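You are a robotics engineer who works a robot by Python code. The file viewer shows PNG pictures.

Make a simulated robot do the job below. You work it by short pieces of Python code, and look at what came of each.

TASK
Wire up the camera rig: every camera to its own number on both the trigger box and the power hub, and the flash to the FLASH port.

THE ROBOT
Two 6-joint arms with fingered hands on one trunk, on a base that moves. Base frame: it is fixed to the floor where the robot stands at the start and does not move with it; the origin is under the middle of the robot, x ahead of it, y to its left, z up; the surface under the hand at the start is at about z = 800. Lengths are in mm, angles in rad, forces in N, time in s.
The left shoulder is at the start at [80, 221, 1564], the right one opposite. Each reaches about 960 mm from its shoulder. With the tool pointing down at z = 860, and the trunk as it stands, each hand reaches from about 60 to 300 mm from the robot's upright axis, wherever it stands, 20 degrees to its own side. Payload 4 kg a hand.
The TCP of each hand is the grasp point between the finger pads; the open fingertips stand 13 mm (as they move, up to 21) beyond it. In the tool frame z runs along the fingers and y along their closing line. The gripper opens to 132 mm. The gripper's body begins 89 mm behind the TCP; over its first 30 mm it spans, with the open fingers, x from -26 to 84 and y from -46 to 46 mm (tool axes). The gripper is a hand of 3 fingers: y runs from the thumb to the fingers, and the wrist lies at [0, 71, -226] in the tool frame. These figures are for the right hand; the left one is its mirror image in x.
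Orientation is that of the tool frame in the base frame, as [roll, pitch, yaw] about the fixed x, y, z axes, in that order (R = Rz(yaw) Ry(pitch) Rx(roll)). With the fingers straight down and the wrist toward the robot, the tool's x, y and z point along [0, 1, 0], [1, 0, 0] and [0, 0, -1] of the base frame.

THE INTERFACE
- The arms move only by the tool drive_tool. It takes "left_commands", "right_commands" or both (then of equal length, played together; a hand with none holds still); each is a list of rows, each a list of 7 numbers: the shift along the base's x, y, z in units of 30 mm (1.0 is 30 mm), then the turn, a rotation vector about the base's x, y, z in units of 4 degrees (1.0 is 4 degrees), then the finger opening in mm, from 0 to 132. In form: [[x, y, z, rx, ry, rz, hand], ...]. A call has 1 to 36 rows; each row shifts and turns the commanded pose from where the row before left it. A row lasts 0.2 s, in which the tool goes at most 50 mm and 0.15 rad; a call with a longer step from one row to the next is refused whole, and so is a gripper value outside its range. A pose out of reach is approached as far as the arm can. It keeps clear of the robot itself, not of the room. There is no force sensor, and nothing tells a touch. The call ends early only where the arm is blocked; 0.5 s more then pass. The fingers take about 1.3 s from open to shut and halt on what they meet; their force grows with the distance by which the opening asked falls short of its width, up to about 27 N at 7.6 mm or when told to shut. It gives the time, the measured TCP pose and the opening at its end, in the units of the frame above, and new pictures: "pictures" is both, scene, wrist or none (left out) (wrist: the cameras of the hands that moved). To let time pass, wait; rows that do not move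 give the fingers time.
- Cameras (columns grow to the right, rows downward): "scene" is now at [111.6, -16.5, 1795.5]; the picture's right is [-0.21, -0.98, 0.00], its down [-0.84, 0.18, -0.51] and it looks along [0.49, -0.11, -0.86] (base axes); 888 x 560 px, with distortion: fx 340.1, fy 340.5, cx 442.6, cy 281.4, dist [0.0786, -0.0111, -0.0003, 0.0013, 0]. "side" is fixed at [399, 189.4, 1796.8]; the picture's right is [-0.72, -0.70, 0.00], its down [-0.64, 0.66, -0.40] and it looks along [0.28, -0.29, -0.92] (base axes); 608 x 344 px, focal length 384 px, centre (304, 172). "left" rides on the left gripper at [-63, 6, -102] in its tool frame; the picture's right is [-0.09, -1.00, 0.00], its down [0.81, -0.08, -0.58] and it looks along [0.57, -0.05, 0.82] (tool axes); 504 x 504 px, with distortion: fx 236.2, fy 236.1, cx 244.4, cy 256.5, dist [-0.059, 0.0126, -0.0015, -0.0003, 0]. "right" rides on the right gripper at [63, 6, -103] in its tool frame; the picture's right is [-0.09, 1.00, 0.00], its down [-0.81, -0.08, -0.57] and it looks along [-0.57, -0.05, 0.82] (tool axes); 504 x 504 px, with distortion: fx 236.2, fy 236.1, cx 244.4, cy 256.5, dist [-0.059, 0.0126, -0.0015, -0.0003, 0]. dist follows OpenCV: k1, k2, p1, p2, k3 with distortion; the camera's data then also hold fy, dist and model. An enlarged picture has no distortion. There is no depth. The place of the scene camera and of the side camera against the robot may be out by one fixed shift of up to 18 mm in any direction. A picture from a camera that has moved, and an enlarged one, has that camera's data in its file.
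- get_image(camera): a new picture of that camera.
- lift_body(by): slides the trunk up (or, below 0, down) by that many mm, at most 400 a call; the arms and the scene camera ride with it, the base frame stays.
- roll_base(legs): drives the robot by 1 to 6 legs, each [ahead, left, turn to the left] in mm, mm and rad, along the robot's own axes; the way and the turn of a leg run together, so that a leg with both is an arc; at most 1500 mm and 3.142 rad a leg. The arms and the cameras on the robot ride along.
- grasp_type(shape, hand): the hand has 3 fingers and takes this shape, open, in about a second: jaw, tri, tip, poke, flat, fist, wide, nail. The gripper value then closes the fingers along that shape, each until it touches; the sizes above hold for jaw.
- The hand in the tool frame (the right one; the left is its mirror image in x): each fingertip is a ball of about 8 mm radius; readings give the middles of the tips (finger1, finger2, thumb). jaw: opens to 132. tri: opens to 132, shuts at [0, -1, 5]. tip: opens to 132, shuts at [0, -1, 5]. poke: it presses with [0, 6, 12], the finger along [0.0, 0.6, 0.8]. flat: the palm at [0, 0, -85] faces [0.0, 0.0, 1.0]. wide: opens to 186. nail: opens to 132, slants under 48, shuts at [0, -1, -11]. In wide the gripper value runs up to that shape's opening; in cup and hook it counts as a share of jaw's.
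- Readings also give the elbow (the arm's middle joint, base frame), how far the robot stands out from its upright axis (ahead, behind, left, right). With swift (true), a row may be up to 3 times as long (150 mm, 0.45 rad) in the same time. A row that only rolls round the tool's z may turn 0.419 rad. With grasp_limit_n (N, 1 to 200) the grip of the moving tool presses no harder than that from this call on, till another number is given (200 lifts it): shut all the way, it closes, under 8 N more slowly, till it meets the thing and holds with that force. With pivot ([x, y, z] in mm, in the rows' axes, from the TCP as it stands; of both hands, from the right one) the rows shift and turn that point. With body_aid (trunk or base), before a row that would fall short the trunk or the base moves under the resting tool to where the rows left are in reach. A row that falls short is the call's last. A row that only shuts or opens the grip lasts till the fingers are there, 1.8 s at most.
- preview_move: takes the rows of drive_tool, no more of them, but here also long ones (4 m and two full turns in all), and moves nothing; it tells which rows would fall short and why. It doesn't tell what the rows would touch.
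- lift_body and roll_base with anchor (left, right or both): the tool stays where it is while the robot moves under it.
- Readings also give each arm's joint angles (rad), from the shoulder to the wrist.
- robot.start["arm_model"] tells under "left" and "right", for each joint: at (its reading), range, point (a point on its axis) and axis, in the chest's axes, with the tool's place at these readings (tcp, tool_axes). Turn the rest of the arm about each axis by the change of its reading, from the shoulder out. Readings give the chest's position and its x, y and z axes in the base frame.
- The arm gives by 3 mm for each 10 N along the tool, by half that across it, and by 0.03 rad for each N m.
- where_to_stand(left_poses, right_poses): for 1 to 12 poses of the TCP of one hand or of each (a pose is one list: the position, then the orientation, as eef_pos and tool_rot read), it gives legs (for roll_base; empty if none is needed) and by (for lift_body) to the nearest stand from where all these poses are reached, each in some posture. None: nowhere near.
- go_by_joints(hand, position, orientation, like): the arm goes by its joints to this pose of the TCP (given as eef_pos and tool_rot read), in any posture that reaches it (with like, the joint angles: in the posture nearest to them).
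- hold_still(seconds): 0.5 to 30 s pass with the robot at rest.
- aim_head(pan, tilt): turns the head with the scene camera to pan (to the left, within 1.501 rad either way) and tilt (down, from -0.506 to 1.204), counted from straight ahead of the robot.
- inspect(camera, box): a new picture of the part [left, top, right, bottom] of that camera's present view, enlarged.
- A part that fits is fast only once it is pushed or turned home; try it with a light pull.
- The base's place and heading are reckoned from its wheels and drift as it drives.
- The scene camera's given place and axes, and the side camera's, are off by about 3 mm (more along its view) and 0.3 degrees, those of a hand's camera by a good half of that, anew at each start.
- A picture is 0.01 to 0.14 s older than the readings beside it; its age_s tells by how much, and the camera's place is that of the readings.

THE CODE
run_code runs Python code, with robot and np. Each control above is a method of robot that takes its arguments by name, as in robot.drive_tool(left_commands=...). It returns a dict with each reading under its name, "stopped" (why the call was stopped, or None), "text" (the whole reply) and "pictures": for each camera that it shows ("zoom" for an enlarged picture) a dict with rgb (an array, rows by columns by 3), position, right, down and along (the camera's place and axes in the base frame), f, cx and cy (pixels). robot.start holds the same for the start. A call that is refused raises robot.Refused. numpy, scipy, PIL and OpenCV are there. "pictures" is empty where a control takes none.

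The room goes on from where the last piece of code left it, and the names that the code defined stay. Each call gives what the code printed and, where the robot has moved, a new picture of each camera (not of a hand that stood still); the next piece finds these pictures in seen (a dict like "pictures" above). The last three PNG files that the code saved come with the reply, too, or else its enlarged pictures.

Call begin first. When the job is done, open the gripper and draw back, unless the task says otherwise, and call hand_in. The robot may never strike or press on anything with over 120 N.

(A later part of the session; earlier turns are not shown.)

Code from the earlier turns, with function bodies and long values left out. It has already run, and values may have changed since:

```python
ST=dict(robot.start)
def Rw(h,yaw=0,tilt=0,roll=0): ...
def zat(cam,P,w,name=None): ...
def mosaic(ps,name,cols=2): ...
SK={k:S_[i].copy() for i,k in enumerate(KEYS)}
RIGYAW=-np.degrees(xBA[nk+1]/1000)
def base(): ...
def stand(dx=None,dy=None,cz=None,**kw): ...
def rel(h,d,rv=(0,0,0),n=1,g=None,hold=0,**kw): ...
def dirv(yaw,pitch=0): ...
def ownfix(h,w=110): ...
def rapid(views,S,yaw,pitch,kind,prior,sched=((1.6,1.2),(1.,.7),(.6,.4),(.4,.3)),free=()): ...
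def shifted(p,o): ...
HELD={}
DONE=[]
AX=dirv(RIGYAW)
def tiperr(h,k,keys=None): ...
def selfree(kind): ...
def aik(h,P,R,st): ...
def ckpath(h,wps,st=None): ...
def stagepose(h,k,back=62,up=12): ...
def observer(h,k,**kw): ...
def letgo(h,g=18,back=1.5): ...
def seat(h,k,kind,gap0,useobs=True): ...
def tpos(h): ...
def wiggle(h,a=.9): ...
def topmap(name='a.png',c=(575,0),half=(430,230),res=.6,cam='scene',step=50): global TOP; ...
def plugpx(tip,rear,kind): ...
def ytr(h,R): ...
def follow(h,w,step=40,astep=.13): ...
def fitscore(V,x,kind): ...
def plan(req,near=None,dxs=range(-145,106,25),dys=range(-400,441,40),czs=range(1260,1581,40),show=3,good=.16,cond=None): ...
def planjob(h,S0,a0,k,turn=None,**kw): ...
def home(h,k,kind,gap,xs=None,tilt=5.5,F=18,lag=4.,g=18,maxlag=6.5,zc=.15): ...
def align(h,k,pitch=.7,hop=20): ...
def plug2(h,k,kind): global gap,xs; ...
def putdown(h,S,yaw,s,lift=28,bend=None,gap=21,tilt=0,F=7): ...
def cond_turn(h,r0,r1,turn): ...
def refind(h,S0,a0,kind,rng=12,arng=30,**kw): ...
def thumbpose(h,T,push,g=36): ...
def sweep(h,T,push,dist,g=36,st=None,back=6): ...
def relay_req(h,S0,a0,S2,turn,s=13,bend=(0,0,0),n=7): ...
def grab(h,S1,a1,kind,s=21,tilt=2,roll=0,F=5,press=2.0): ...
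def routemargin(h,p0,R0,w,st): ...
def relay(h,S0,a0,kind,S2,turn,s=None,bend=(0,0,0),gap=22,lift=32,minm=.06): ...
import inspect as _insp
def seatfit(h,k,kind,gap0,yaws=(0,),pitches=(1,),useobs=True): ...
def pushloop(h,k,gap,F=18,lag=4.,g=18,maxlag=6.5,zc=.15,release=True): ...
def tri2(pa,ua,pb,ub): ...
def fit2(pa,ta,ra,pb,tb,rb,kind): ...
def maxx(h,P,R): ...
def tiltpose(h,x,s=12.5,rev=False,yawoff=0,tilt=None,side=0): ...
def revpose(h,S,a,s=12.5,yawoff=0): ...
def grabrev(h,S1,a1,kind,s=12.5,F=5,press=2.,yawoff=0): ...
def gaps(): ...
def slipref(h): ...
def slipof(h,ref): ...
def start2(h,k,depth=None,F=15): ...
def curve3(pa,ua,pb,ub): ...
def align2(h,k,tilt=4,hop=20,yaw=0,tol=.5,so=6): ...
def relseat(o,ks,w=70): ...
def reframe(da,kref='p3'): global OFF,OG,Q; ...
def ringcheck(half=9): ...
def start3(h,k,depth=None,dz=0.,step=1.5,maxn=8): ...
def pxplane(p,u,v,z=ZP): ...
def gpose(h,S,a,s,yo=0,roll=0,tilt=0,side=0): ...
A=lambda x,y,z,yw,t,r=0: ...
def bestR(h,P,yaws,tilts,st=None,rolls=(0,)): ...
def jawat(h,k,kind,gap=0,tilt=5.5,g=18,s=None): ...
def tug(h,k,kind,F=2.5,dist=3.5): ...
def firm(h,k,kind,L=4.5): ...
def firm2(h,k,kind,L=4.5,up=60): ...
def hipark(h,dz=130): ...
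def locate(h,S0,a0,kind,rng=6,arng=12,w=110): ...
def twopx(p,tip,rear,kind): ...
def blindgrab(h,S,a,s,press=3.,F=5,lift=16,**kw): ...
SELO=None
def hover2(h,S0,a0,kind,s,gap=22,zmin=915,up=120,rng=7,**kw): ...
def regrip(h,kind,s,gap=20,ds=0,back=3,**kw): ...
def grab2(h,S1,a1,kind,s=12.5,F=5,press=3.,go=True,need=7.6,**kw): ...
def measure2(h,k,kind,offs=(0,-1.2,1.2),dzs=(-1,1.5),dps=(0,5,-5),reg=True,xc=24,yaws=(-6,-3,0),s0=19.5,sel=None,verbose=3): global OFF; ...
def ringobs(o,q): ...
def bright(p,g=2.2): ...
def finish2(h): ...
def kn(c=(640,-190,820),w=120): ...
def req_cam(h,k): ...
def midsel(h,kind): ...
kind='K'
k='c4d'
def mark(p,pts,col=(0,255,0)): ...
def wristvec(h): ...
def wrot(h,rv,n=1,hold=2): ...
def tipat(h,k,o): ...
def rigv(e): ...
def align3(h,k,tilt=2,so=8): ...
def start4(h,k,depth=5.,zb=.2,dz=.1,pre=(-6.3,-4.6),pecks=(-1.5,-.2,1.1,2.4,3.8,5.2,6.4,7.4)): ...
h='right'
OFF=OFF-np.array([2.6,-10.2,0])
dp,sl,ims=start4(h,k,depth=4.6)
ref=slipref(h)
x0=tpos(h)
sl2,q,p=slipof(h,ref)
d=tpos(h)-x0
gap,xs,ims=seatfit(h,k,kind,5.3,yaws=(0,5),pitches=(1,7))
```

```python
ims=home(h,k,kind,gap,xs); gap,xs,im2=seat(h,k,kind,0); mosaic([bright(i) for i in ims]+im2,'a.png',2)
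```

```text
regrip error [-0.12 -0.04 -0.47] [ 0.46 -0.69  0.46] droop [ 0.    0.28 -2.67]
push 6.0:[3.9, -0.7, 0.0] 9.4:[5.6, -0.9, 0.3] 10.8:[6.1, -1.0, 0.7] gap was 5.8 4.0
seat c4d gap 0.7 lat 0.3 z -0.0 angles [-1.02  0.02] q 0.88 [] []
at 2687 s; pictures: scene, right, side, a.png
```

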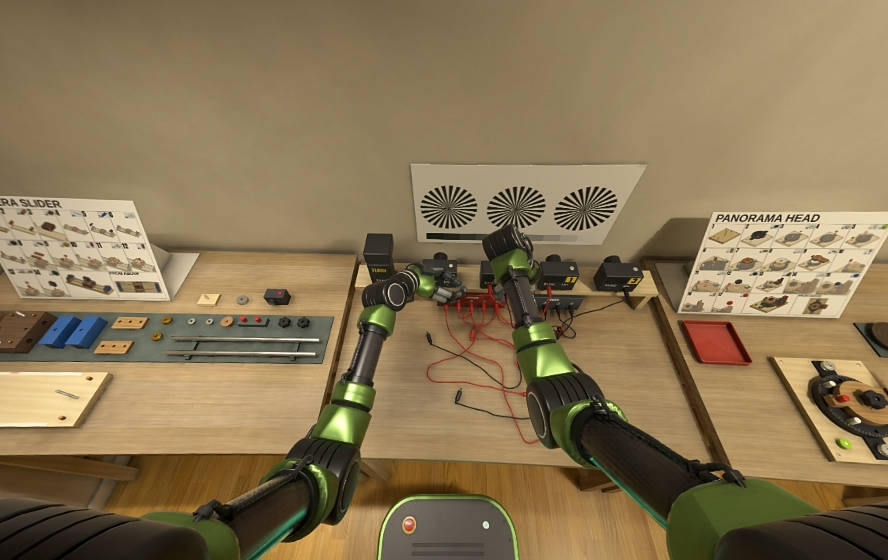

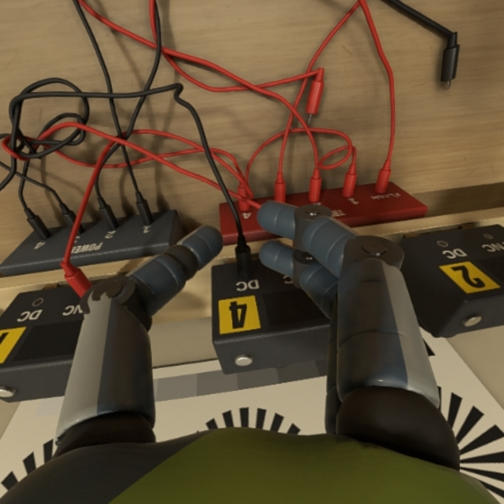

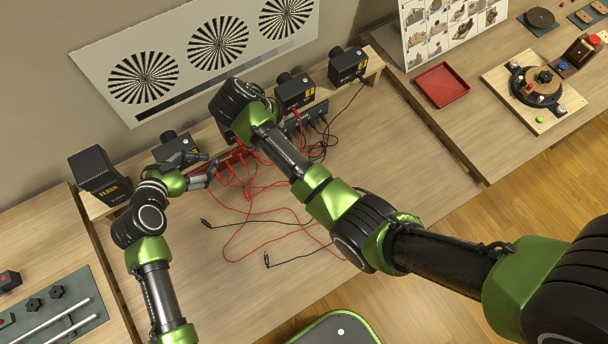

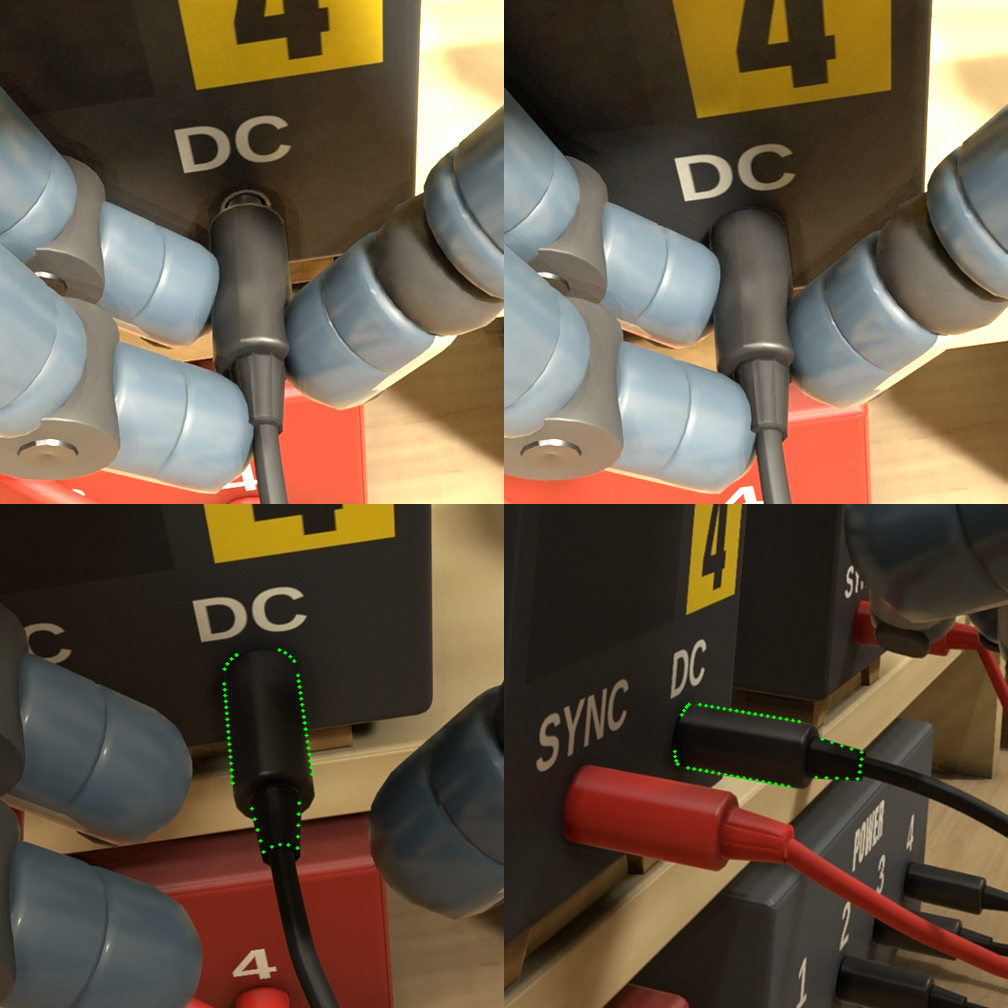

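```python
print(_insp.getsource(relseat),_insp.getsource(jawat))
ims=firm(h,k,kind); g1,x1,im1=seat(h,k,kind,0)
V=[(shifted(zat('left',SK['c4s']-OFF-16*AX,84),OFF),selfree('R'))]
r=rapid(V,SK['c4s'],RIGYAW,0,'R',[3,.3,1,2,2],sched=((2.4,1.8),(1.6,1.2),(1.,.7),(.5,.35))); print('c4s by observer',r[0][:3]-SK['c4s'],r[0][3:])
V=[(shifted(zat('left',SK['c4d']-OFF-16*AX,84),OFF),selfree('K'))]
r=rapid(V,SK['c4d'],RIGYAW,0,'K',[3,.3,1,2,2],sched=((2.4,1.8),(1.6,1.2),(1.,.7),(.5,.35))); print('c4d by observer',r[0][:3]-SK['c4d'],r[0][3:])
mosaic([bright(i) for i in ims]+[bright(zat('left',SK['c4d']-OFF-8*AX,50))],'a.png',2)
```

```text
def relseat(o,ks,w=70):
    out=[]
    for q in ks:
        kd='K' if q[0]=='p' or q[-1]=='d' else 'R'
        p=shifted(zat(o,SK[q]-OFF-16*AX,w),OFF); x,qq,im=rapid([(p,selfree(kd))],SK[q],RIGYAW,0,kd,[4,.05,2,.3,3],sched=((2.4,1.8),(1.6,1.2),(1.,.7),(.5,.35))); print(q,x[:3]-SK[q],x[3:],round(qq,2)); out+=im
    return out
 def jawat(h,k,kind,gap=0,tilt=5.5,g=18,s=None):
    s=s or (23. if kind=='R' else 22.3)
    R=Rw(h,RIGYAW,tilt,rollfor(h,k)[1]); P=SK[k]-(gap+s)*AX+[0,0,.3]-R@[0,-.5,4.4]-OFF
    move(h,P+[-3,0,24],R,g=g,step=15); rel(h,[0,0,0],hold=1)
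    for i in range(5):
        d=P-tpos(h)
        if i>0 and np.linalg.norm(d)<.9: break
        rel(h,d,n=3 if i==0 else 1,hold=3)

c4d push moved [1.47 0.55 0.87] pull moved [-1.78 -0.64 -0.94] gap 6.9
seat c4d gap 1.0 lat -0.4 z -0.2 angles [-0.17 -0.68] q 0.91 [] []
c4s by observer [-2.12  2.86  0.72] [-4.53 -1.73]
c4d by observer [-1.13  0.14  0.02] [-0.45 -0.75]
at 2706 s; pictures: scene, right, side, a.png
```

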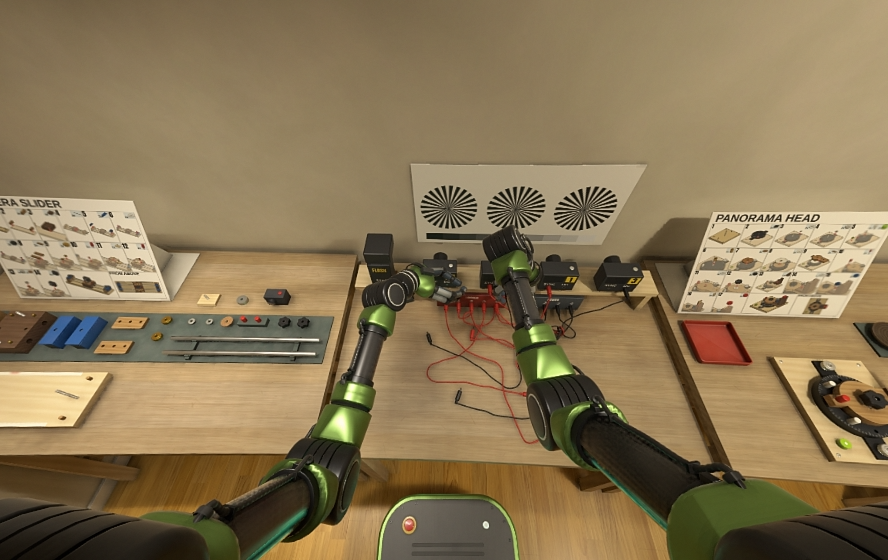

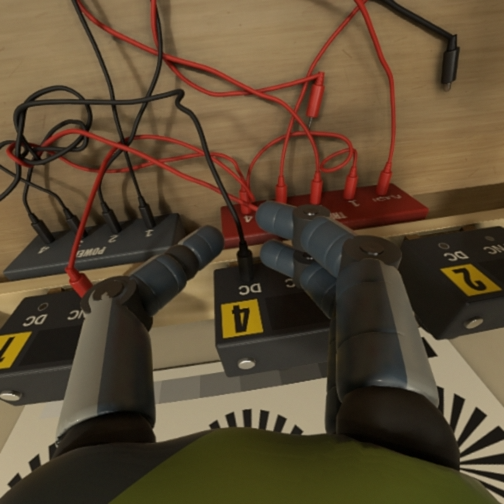

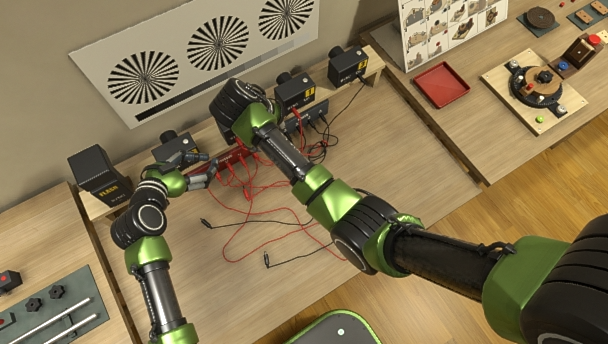

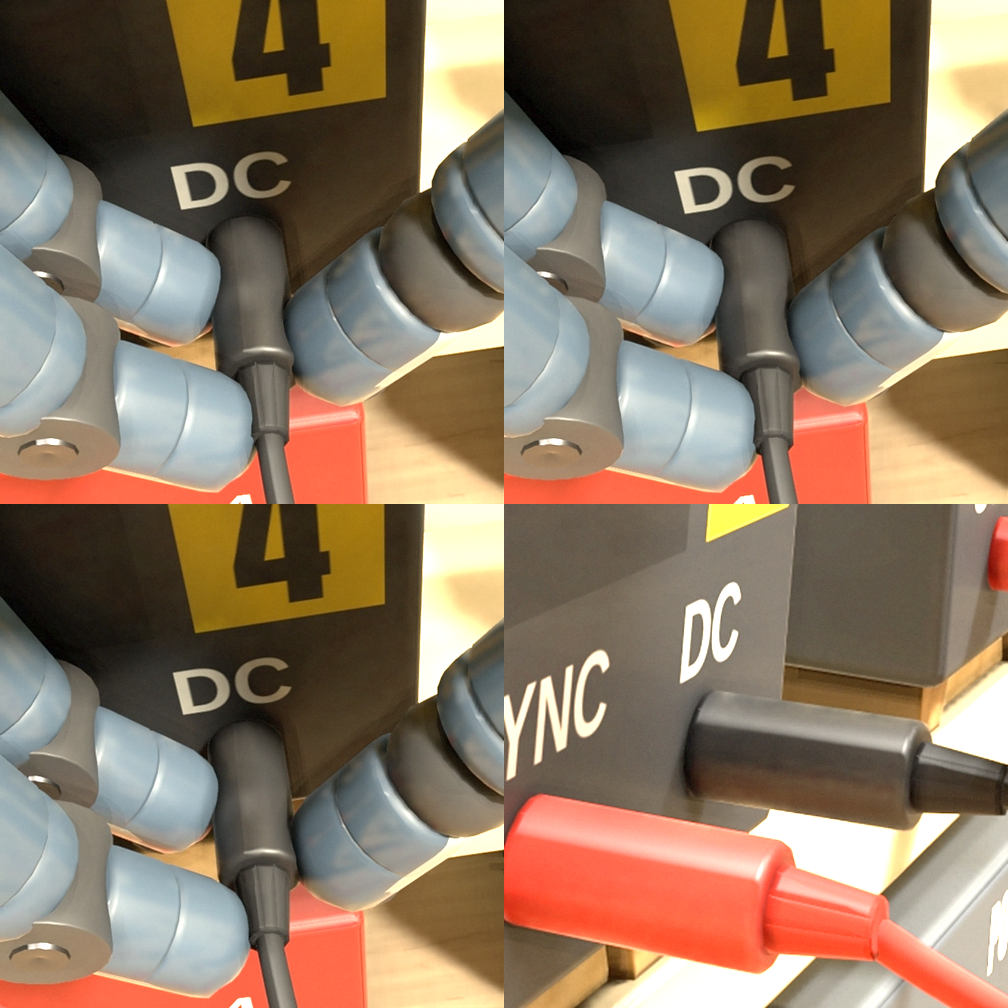

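```python
DONE.append('c4d'); finish2(h); topmap('a.png')
```

```text
at 2715 s; pictures: scene, right, left, side, a.png
```

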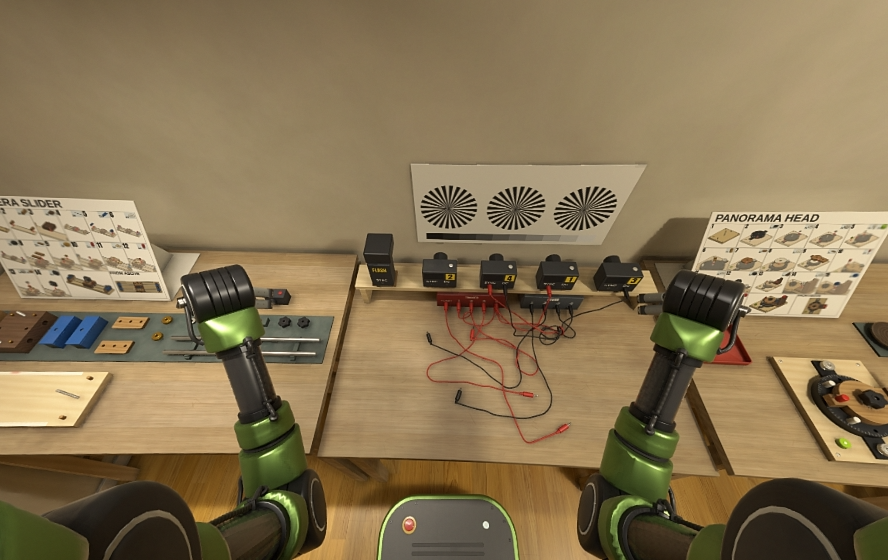

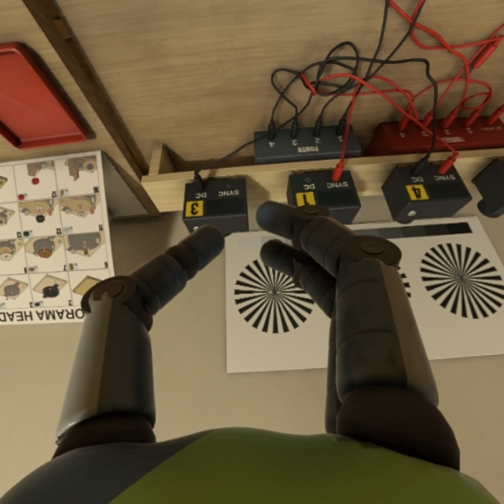

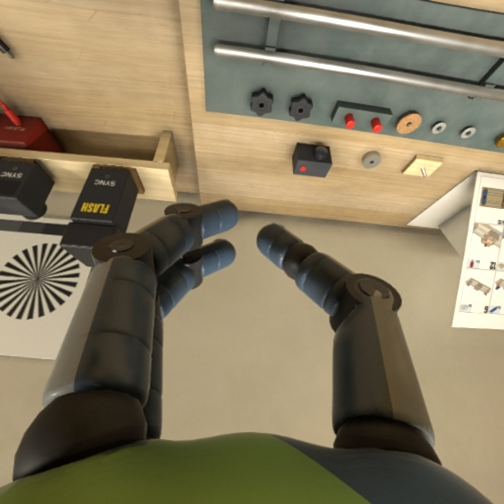

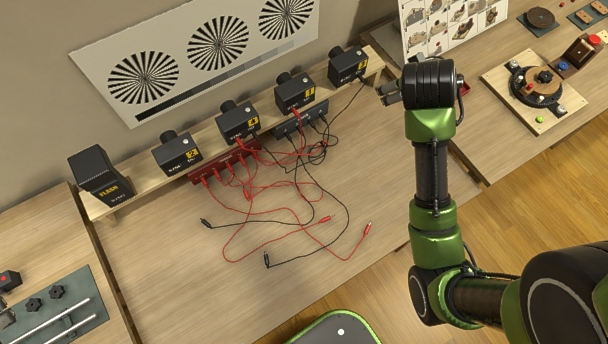

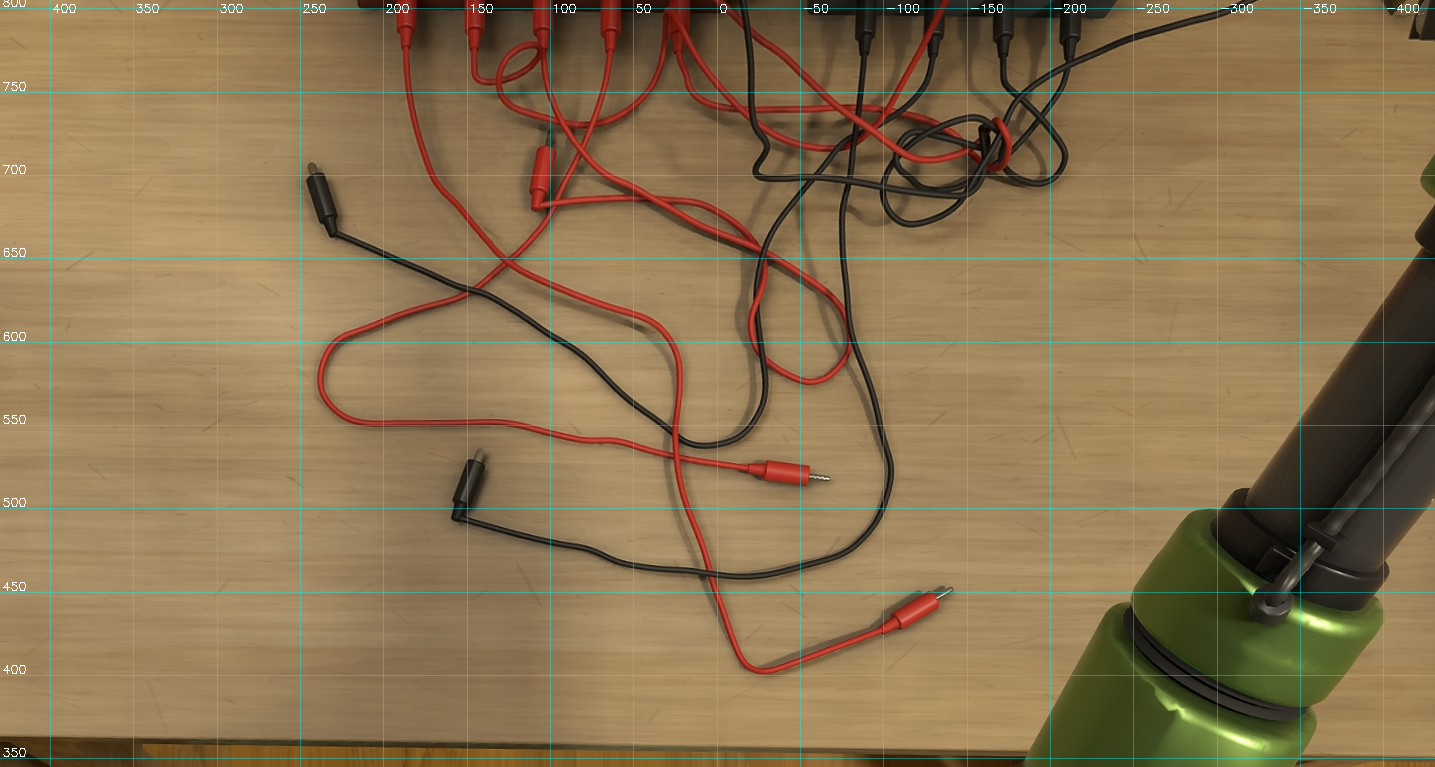

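```python
h='right'; kind='K'; k='c1d'
S0,a0=plugpx((481,450),(457,518),kind); print(S0,a0)
P,R=gpose(h,S0,a0,18.8,tilt=2)
plan([(h,P,R),(h,P+[0,0,70],R)],czs=range(1400,1621,20)); plan(req_cam(h,k),czs=range(1400,1621,20)); st,m=plan(req_cam(h,k)+[(h,P,R),(h,P+[0,0,50],R)],czs=range(1400,1621,20))
```

```text
[526.1 145.1] -19.440034828176156
plan [(0.15, [80, 240, 1580]), (0.18, [80, 280, 1580]), (0.21, [105, 280, 1600])]
plan [(0.17, [105, 160, 1500]), (0.2, [80, 160, 1480]), (0.23, [105, 160, 1480])]
plan [(0.05, [105, 120, 1540]), (0.04, [105, 160, 1540]), (0.02, [80, 200, 1520])]
at 2715 s; pictures: none, as the robot has not moved
```

```python
b=base(); print(b)
for bx in (b[0],80,60):
  for cz in (1560,1580,1600,1620):
    print(round(bx),cz,[round(float(aik(h,a,b_,(bx,b[1],cz))[0]),2) for a,b_ in [(P,R),(P+[0,0,38],R),(P+[0,0,70],R),A(590,90,850,-25,2,8),A(630,0,860,-25,2,8)]],min(round(float(aik(hh,a,b_,(bx,b[1],1470))[0]),2) for hh,a,b_ in req_cam(h,k)))
```

```text
[ 91.34 173.8    0.02]
91 1560 [0.16, 0.16, 0.06, 0.3, 0.33] 0.23
91 1580 [0.02, 0.24, 0.12, 0.28, 0.27] 0.23
91 1600 [-0.24, 0.15, 0.19, 0.2, 0.19] 0.23
91 1620 [-0.32, 0.0, 0.2, 0.09, 0.08] 0.23
80 1560 [0.11, 0.18, 0.07, 0.31, 0.3] 0.22
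80 1580 [-0.08, 0.2, 0.14, 0.24, 0.23] 0.22
80 1600 [-0.27, 0.1, 0.21, 0.15, 0.14] 0.22
80 1620 [-0.35, -0.2, 0.17, 0.02, -0.0] 0.22
60 1560 [0.01, 0.22, 0.1, 0.25, 0.22] 0.12
60 1580 [-0.25, 0.13, 0.18, 0.16, 0.14] 0.12
60 1600 [-0.32, -0.01, 0.19, 0.05, 0.01] 0.12
60 1620 [-0.4, -0.25, 0.09, -0.23, -0.24] 0.12
at 2715 s; pictures: none, as the robot has not moved
```

```python
stand(None,None,1566); S1,a1,im=hover2(h,S0,a0,kind,18.8,gap=20,up=62,tilt=2,zmin=860)
```

```text
base [ 91.34 173.8    0.02] chest [  96.12  172.42 1564.9 ]
path 0.08 [-0.65  0.37  0.    0.67 -0.4  -1.66 -0.47]
found [527.98 145.34 806.1 ] -20.7 0.98 edges [0.83]
at 2725 s; pictures: scene, right, left, side, a.png
```

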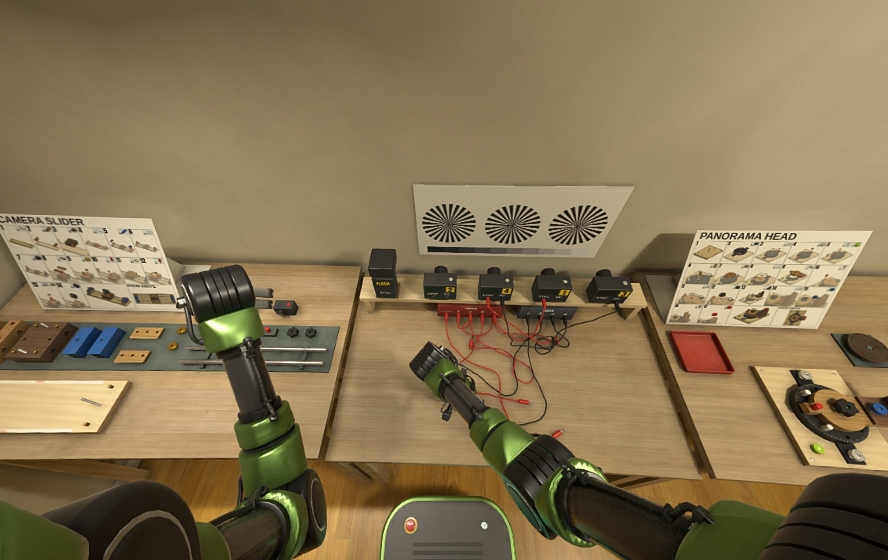

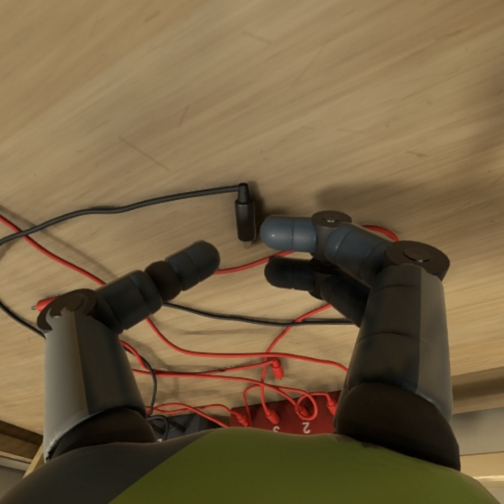

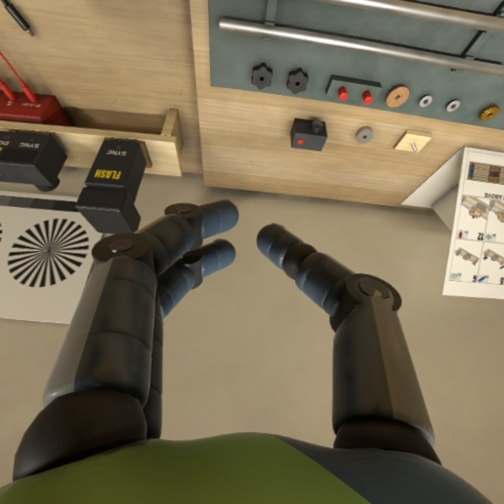

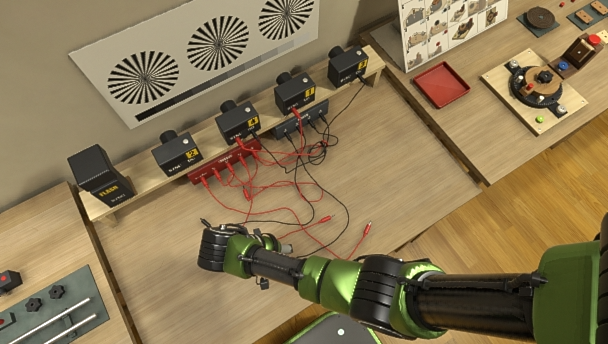

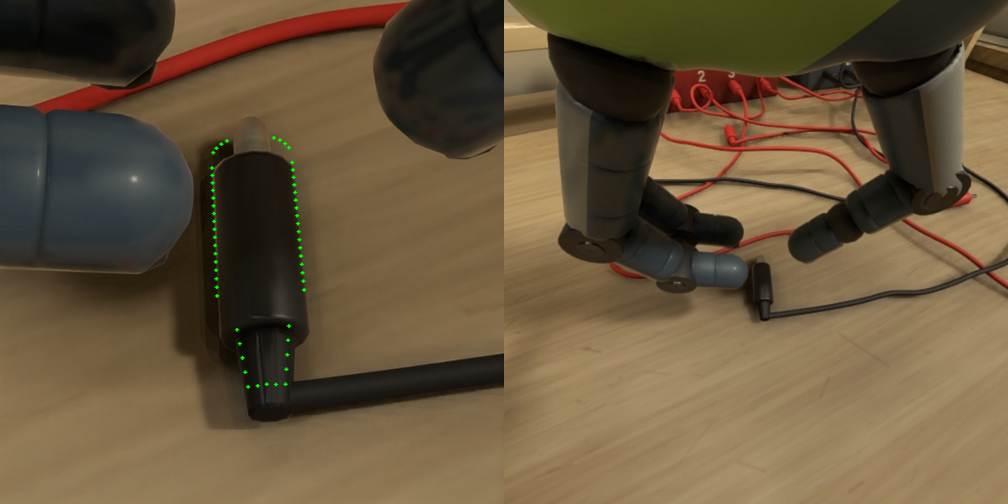

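```python
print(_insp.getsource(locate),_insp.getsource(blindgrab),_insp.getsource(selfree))
def refit(h,S,a,kind,w=84,sel=None,dss=(0,-2,2)):
    p=zat(h,np.array(S)-10*dirv(a),w); V=[(p,sel or SELO or selfree(kind))]; c=[]
    for ds in dss:
        x,q,ims=rapid(V,np.array(S)+ds*dirv(a),a,0,kind,[3,3,.02,5,.02],sched=((1.6,1.2),(1.,.7),(.5,.35))); c.append((fitscore(V,x,kind)[0]+.3*q,x,ims))
    sc,x,ims=max(c,key=lambda r:r[0]); print('refit',x,[round(r[0],2) for r in c]); return x[:3],x[3],ims[0]
S1,a1,im=refit(h,S1-3.2*dirv(a1),a1,kind); mosaic([im],'a.png',1)
```

```text
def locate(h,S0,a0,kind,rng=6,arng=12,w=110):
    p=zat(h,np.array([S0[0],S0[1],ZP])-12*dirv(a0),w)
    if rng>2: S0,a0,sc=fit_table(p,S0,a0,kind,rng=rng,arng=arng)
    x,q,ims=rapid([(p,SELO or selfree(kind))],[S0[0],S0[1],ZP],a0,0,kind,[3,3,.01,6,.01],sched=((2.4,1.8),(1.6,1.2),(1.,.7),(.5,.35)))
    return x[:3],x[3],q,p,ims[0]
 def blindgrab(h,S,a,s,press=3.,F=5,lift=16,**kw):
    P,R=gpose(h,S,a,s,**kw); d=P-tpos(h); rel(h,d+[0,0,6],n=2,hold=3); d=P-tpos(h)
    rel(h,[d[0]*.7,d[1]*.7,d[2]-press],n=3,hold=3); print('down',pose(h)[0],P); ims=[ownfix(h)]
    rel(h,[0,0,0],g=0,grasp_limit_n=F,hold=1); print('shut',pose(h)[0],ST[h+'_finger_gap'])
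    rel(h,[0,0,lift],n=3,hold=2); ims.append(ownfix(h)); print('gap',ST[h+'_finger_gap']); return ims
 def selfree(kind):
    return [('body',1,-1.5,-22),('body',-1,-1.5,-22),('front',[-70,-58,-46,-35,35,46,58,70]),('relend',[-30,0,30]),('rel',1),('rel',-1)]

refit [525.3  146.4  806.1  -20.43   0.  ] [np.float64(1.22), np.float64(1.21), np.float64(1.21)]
at 2725 s; pictures: a.png
```

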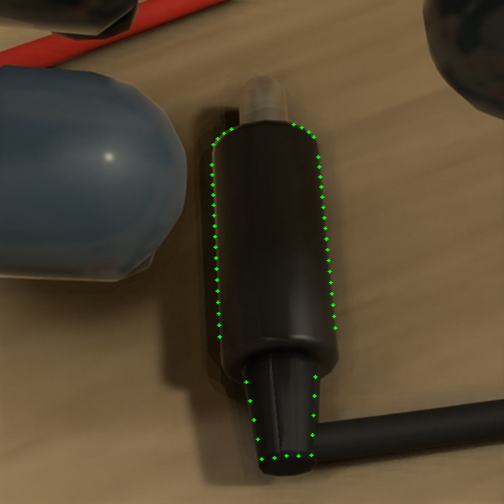

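```python
gi=grab2(h,S1,a1,kind,s=18.8,tilt=2,press=3.6,F=5.5); mosaic(gi,'a.png',3)
```

```text
grab [525.51 147.22 806.1 ] -20.2 0.93 0.95 [  0.59   0.42 -14.55]
grab [524.69 147.37 806.1 ] -20.2 0.95 0.93 [ 0.38  0.5  -6.52]
down [507.15 153.37 796.6 ]
shut [507.17 152.86 796.2 ] 8.4
gap 7.6
at 2732 s; pictures: scene, right, side, a.png
```

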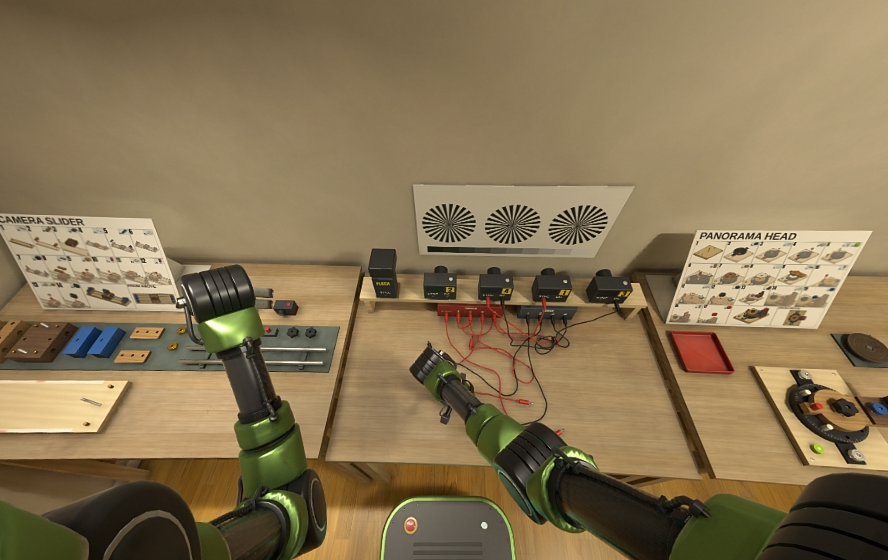

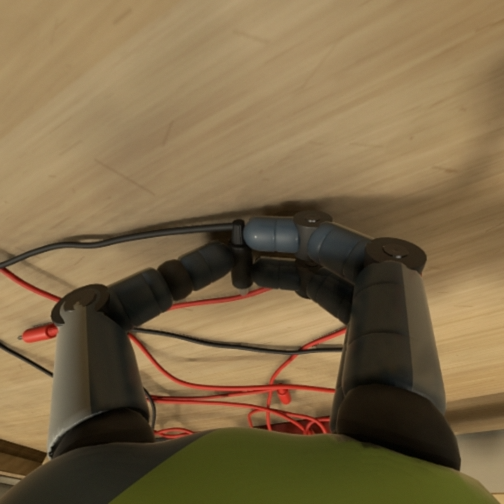

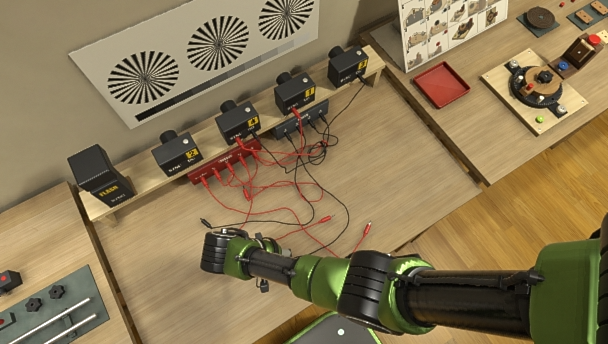

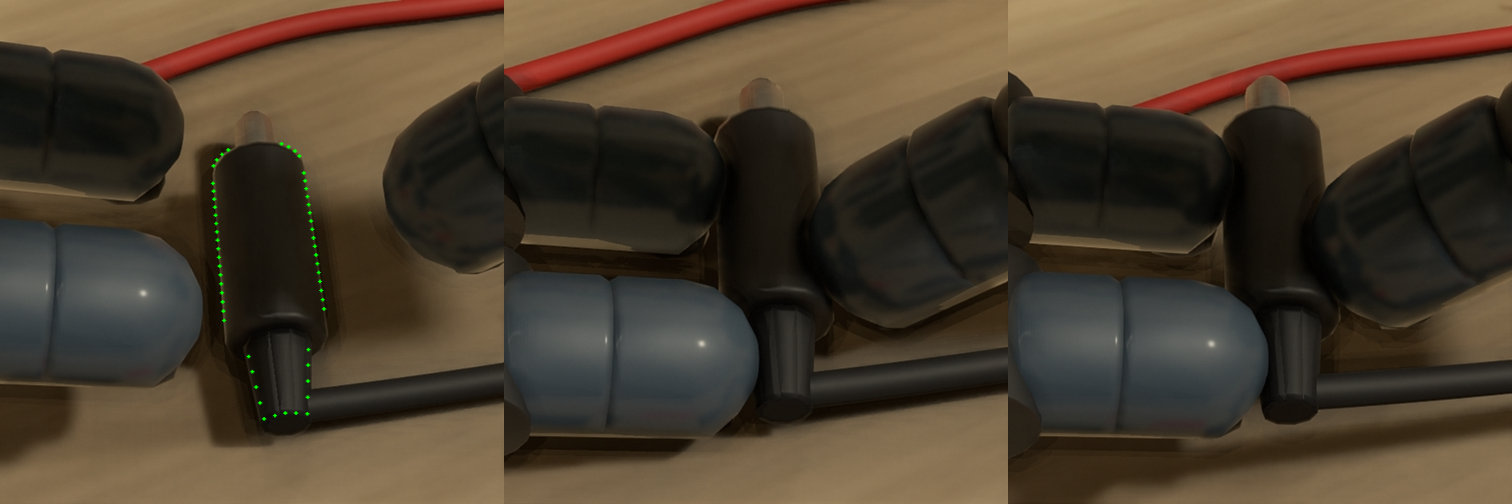

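```python
w=[A(545,140,835,-15,2,3),A(600,85,870,-8,2,6),A(625,-10,890,-4,2,8),A(630,-120,892,0,2,8)]; m=ckpath(h,w); print(m); assert m[0]>0.02
follow(h,w,step=18,astep=.08); rel(h,[0,0,0],hold=1); print(ST[h+'_finger_gap'])
mosaic([kn((580,-50,820),200),ownfix(h)],'a.png')
```

```text
(0.21, array([ 0.07,  0.22,  0.  ,  1.23, -0.56, -1.4 , -1.55]))
7.6
at 2737 s; pictures: scene, right, side, a.png
```

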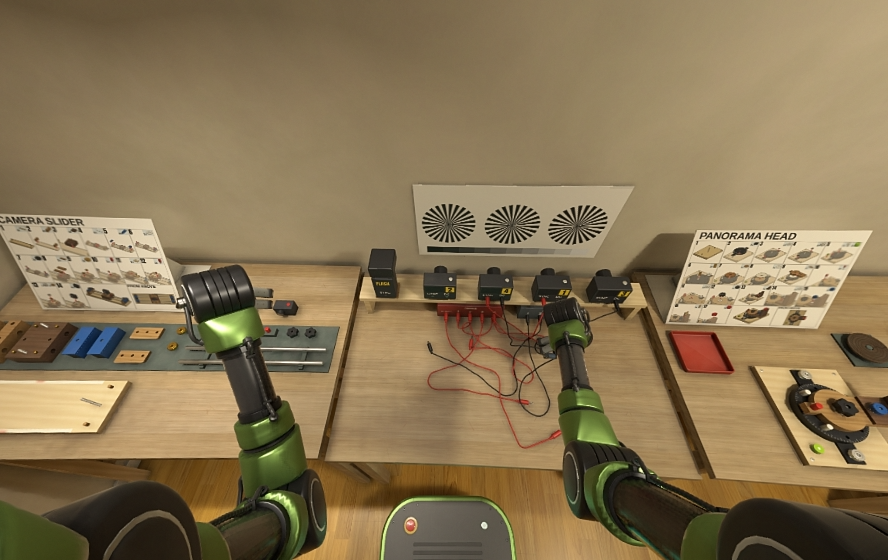

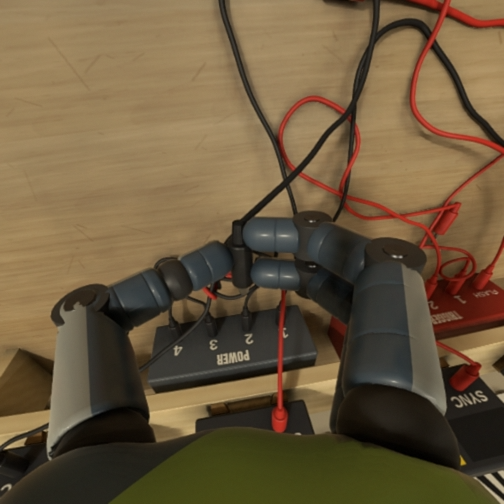

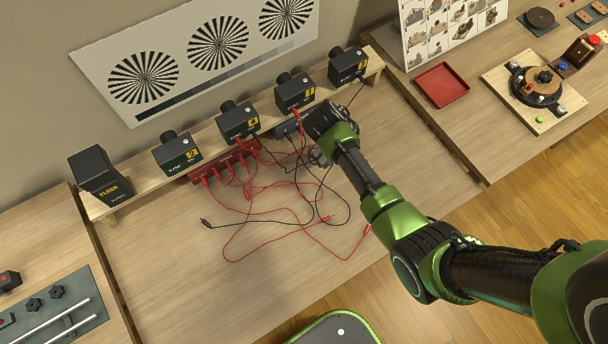

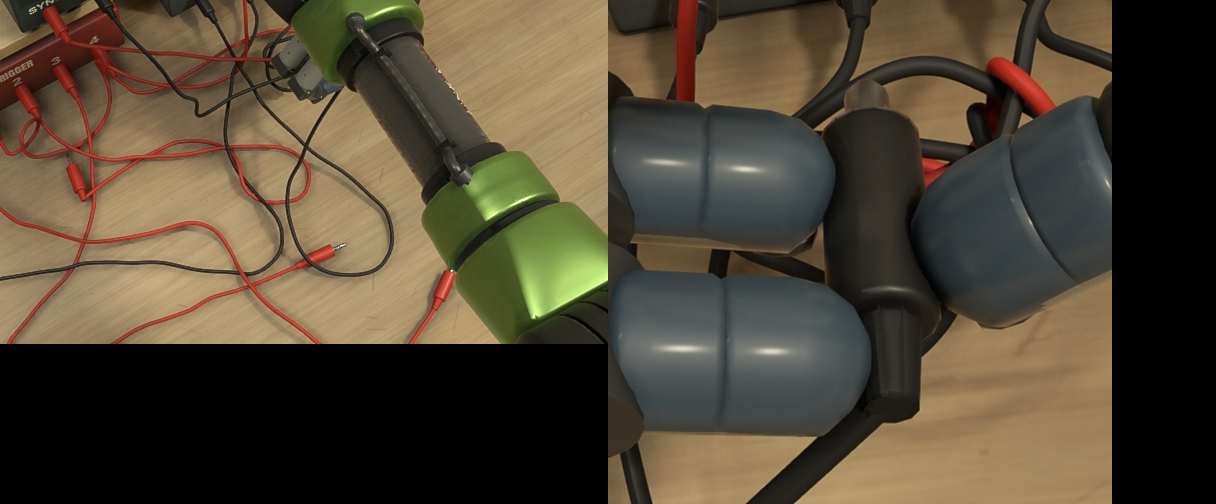

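```python
stand(None,None,1475,anchor='right'); observer(h,k,dz=80,cx=700)
P,R=stagepose(h,k,up=5,back=34); y0,t0,r0=ytr(h,R); print(P,y0,t0,r0,ST[h+'_finger_gap'])
w=[A(685,-150,920,4,2,r0),(P,Rw(h,8,2,r0))]; m=ckpath(h,w); print(m); assert m[0]>0.03
follow(h,w,step=18,astep=.08); rel(h,[0,0,0],hold=1); print(ST[h+'_finger_gap'])
ims=measure2(h,k,kind); mosaic(ims,'a.png',2); print(tiperr(h,k)[:2])
```

```text
base [ 91.34 173.8    0.02] chest [  96.15  173.56 1473.7 ]
obs path 0.22
[ 725.86 -153.01  924.94] 1.69814880000631 3.0000000000000004 11.000000000000004 7.7
(0.39, array([ 0.15,  0.48,  0.  ,  1.22, -0.48, -1.52, -1.86]))
7.7
reg [ 1.22 -1.52  0.8 ] ['c1d', 'c3s'] [ 1.68 -1.33  0.49] ['c1d']
in hand [-19.73  -2.3   -7.4 ] tip [-29.22  -2.65  -7.26] [5.55 0.53] q 0.88 [0.86 0.76] -1.2
in hand [-19.74  -2.3   -7.4 ] tip [-29.23  -2.65  -7.25] [5.5  0.47] q 0.88 [0.86 0.76] -1.2
in hand [-19.44  -2.33  -7.28] tip [-28.94  -2.63  -7.53] [5.37 2.87] q 0.88 [0.85 0.73] 0
(array([-39.07,   0.57,   5.75]), array([5.55, 0.53]))
at 2748 s; pictures: scene, right, left, side, a.png
```

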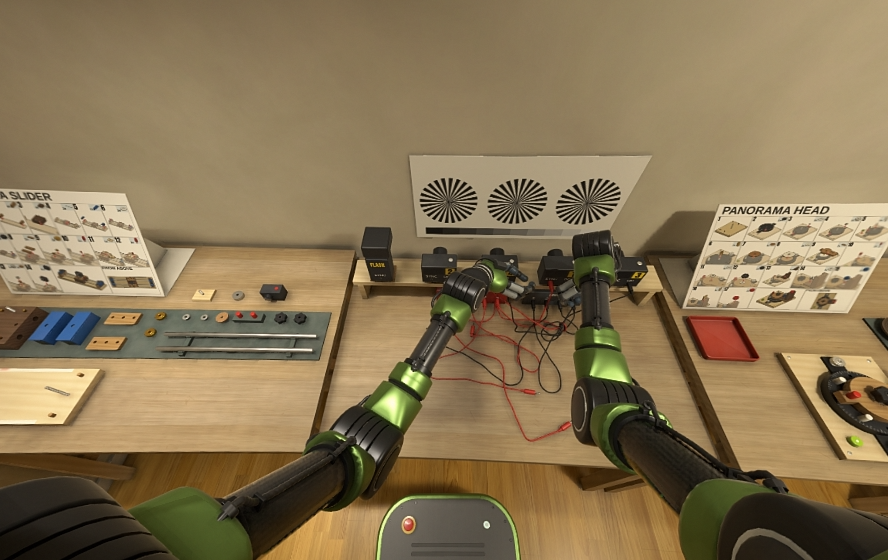

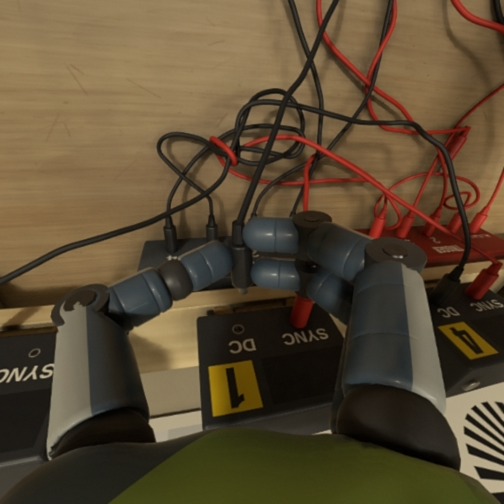

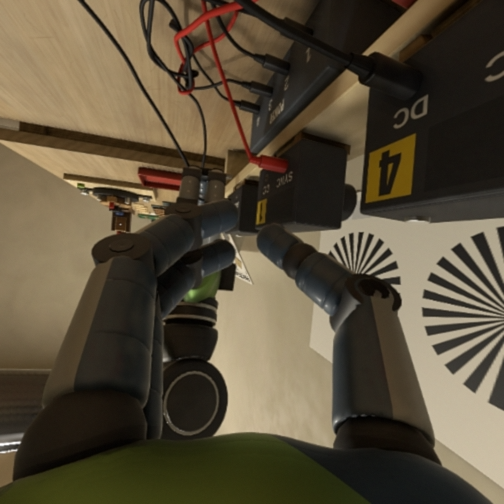

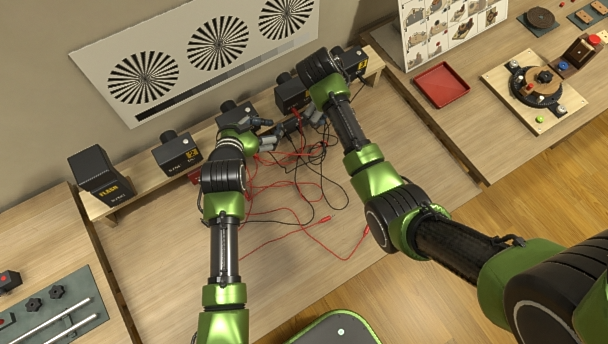

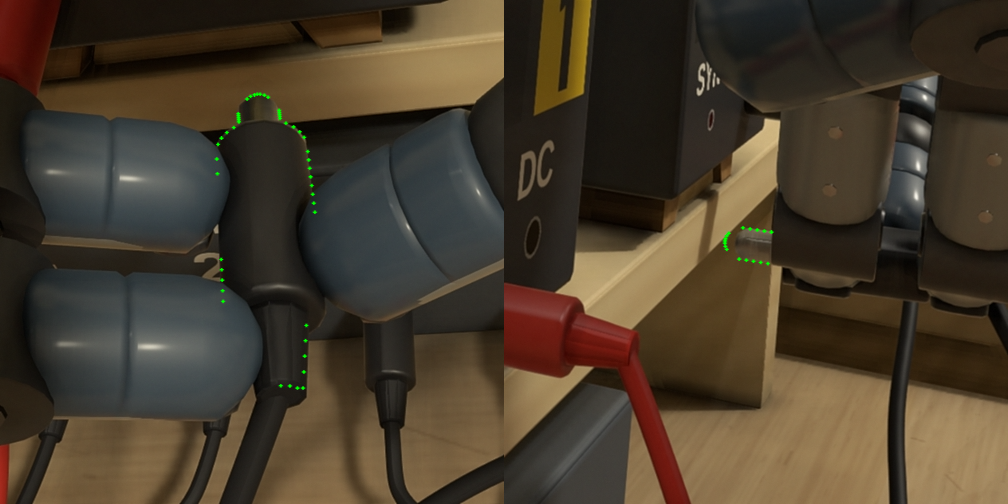

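```python
S_=np.array([-19.6,-2.31,-7.35]); T_=np.array([-29.1,-2.64,-7.4]); HELD[h]['S']=S_; HELD[h]['d']=(T_-S_)/np.linalg.norm(T_-S_)
align3(h,k,tilt=2.5); dp,sl,ims=start4(h,k,depth=4.4,zb=0,dz=0,pecks=(-2.,-.6,.8,2.2,3.6,5.,6.2,7.2)); print(dp,sl); mosaic([bright(i) for i in ims[-6:]],'a.png',3)
```

```text
align [-39.2    0.53   5.89] [5.41 1.66] hand [ 1.7  2.5 11.1]
pre [-8.38  0.75  0.01]
pre [-6.94 -0.62  1.01]
pre [-4.12  0.62  0.5 ]
touching the rim
-2.0:[-2.4 0.8 -0.9] s0.0 g7.7 | -0.6:[0.9 0.3 -0.5] s0.0 g7.7 | 0.8:[1.1 -0.5 -1.6] s1.2 g7.4
-0.14359498667402049 1.2017027576353057
at 2753 s; pictures: scene, right, side, a.png
```

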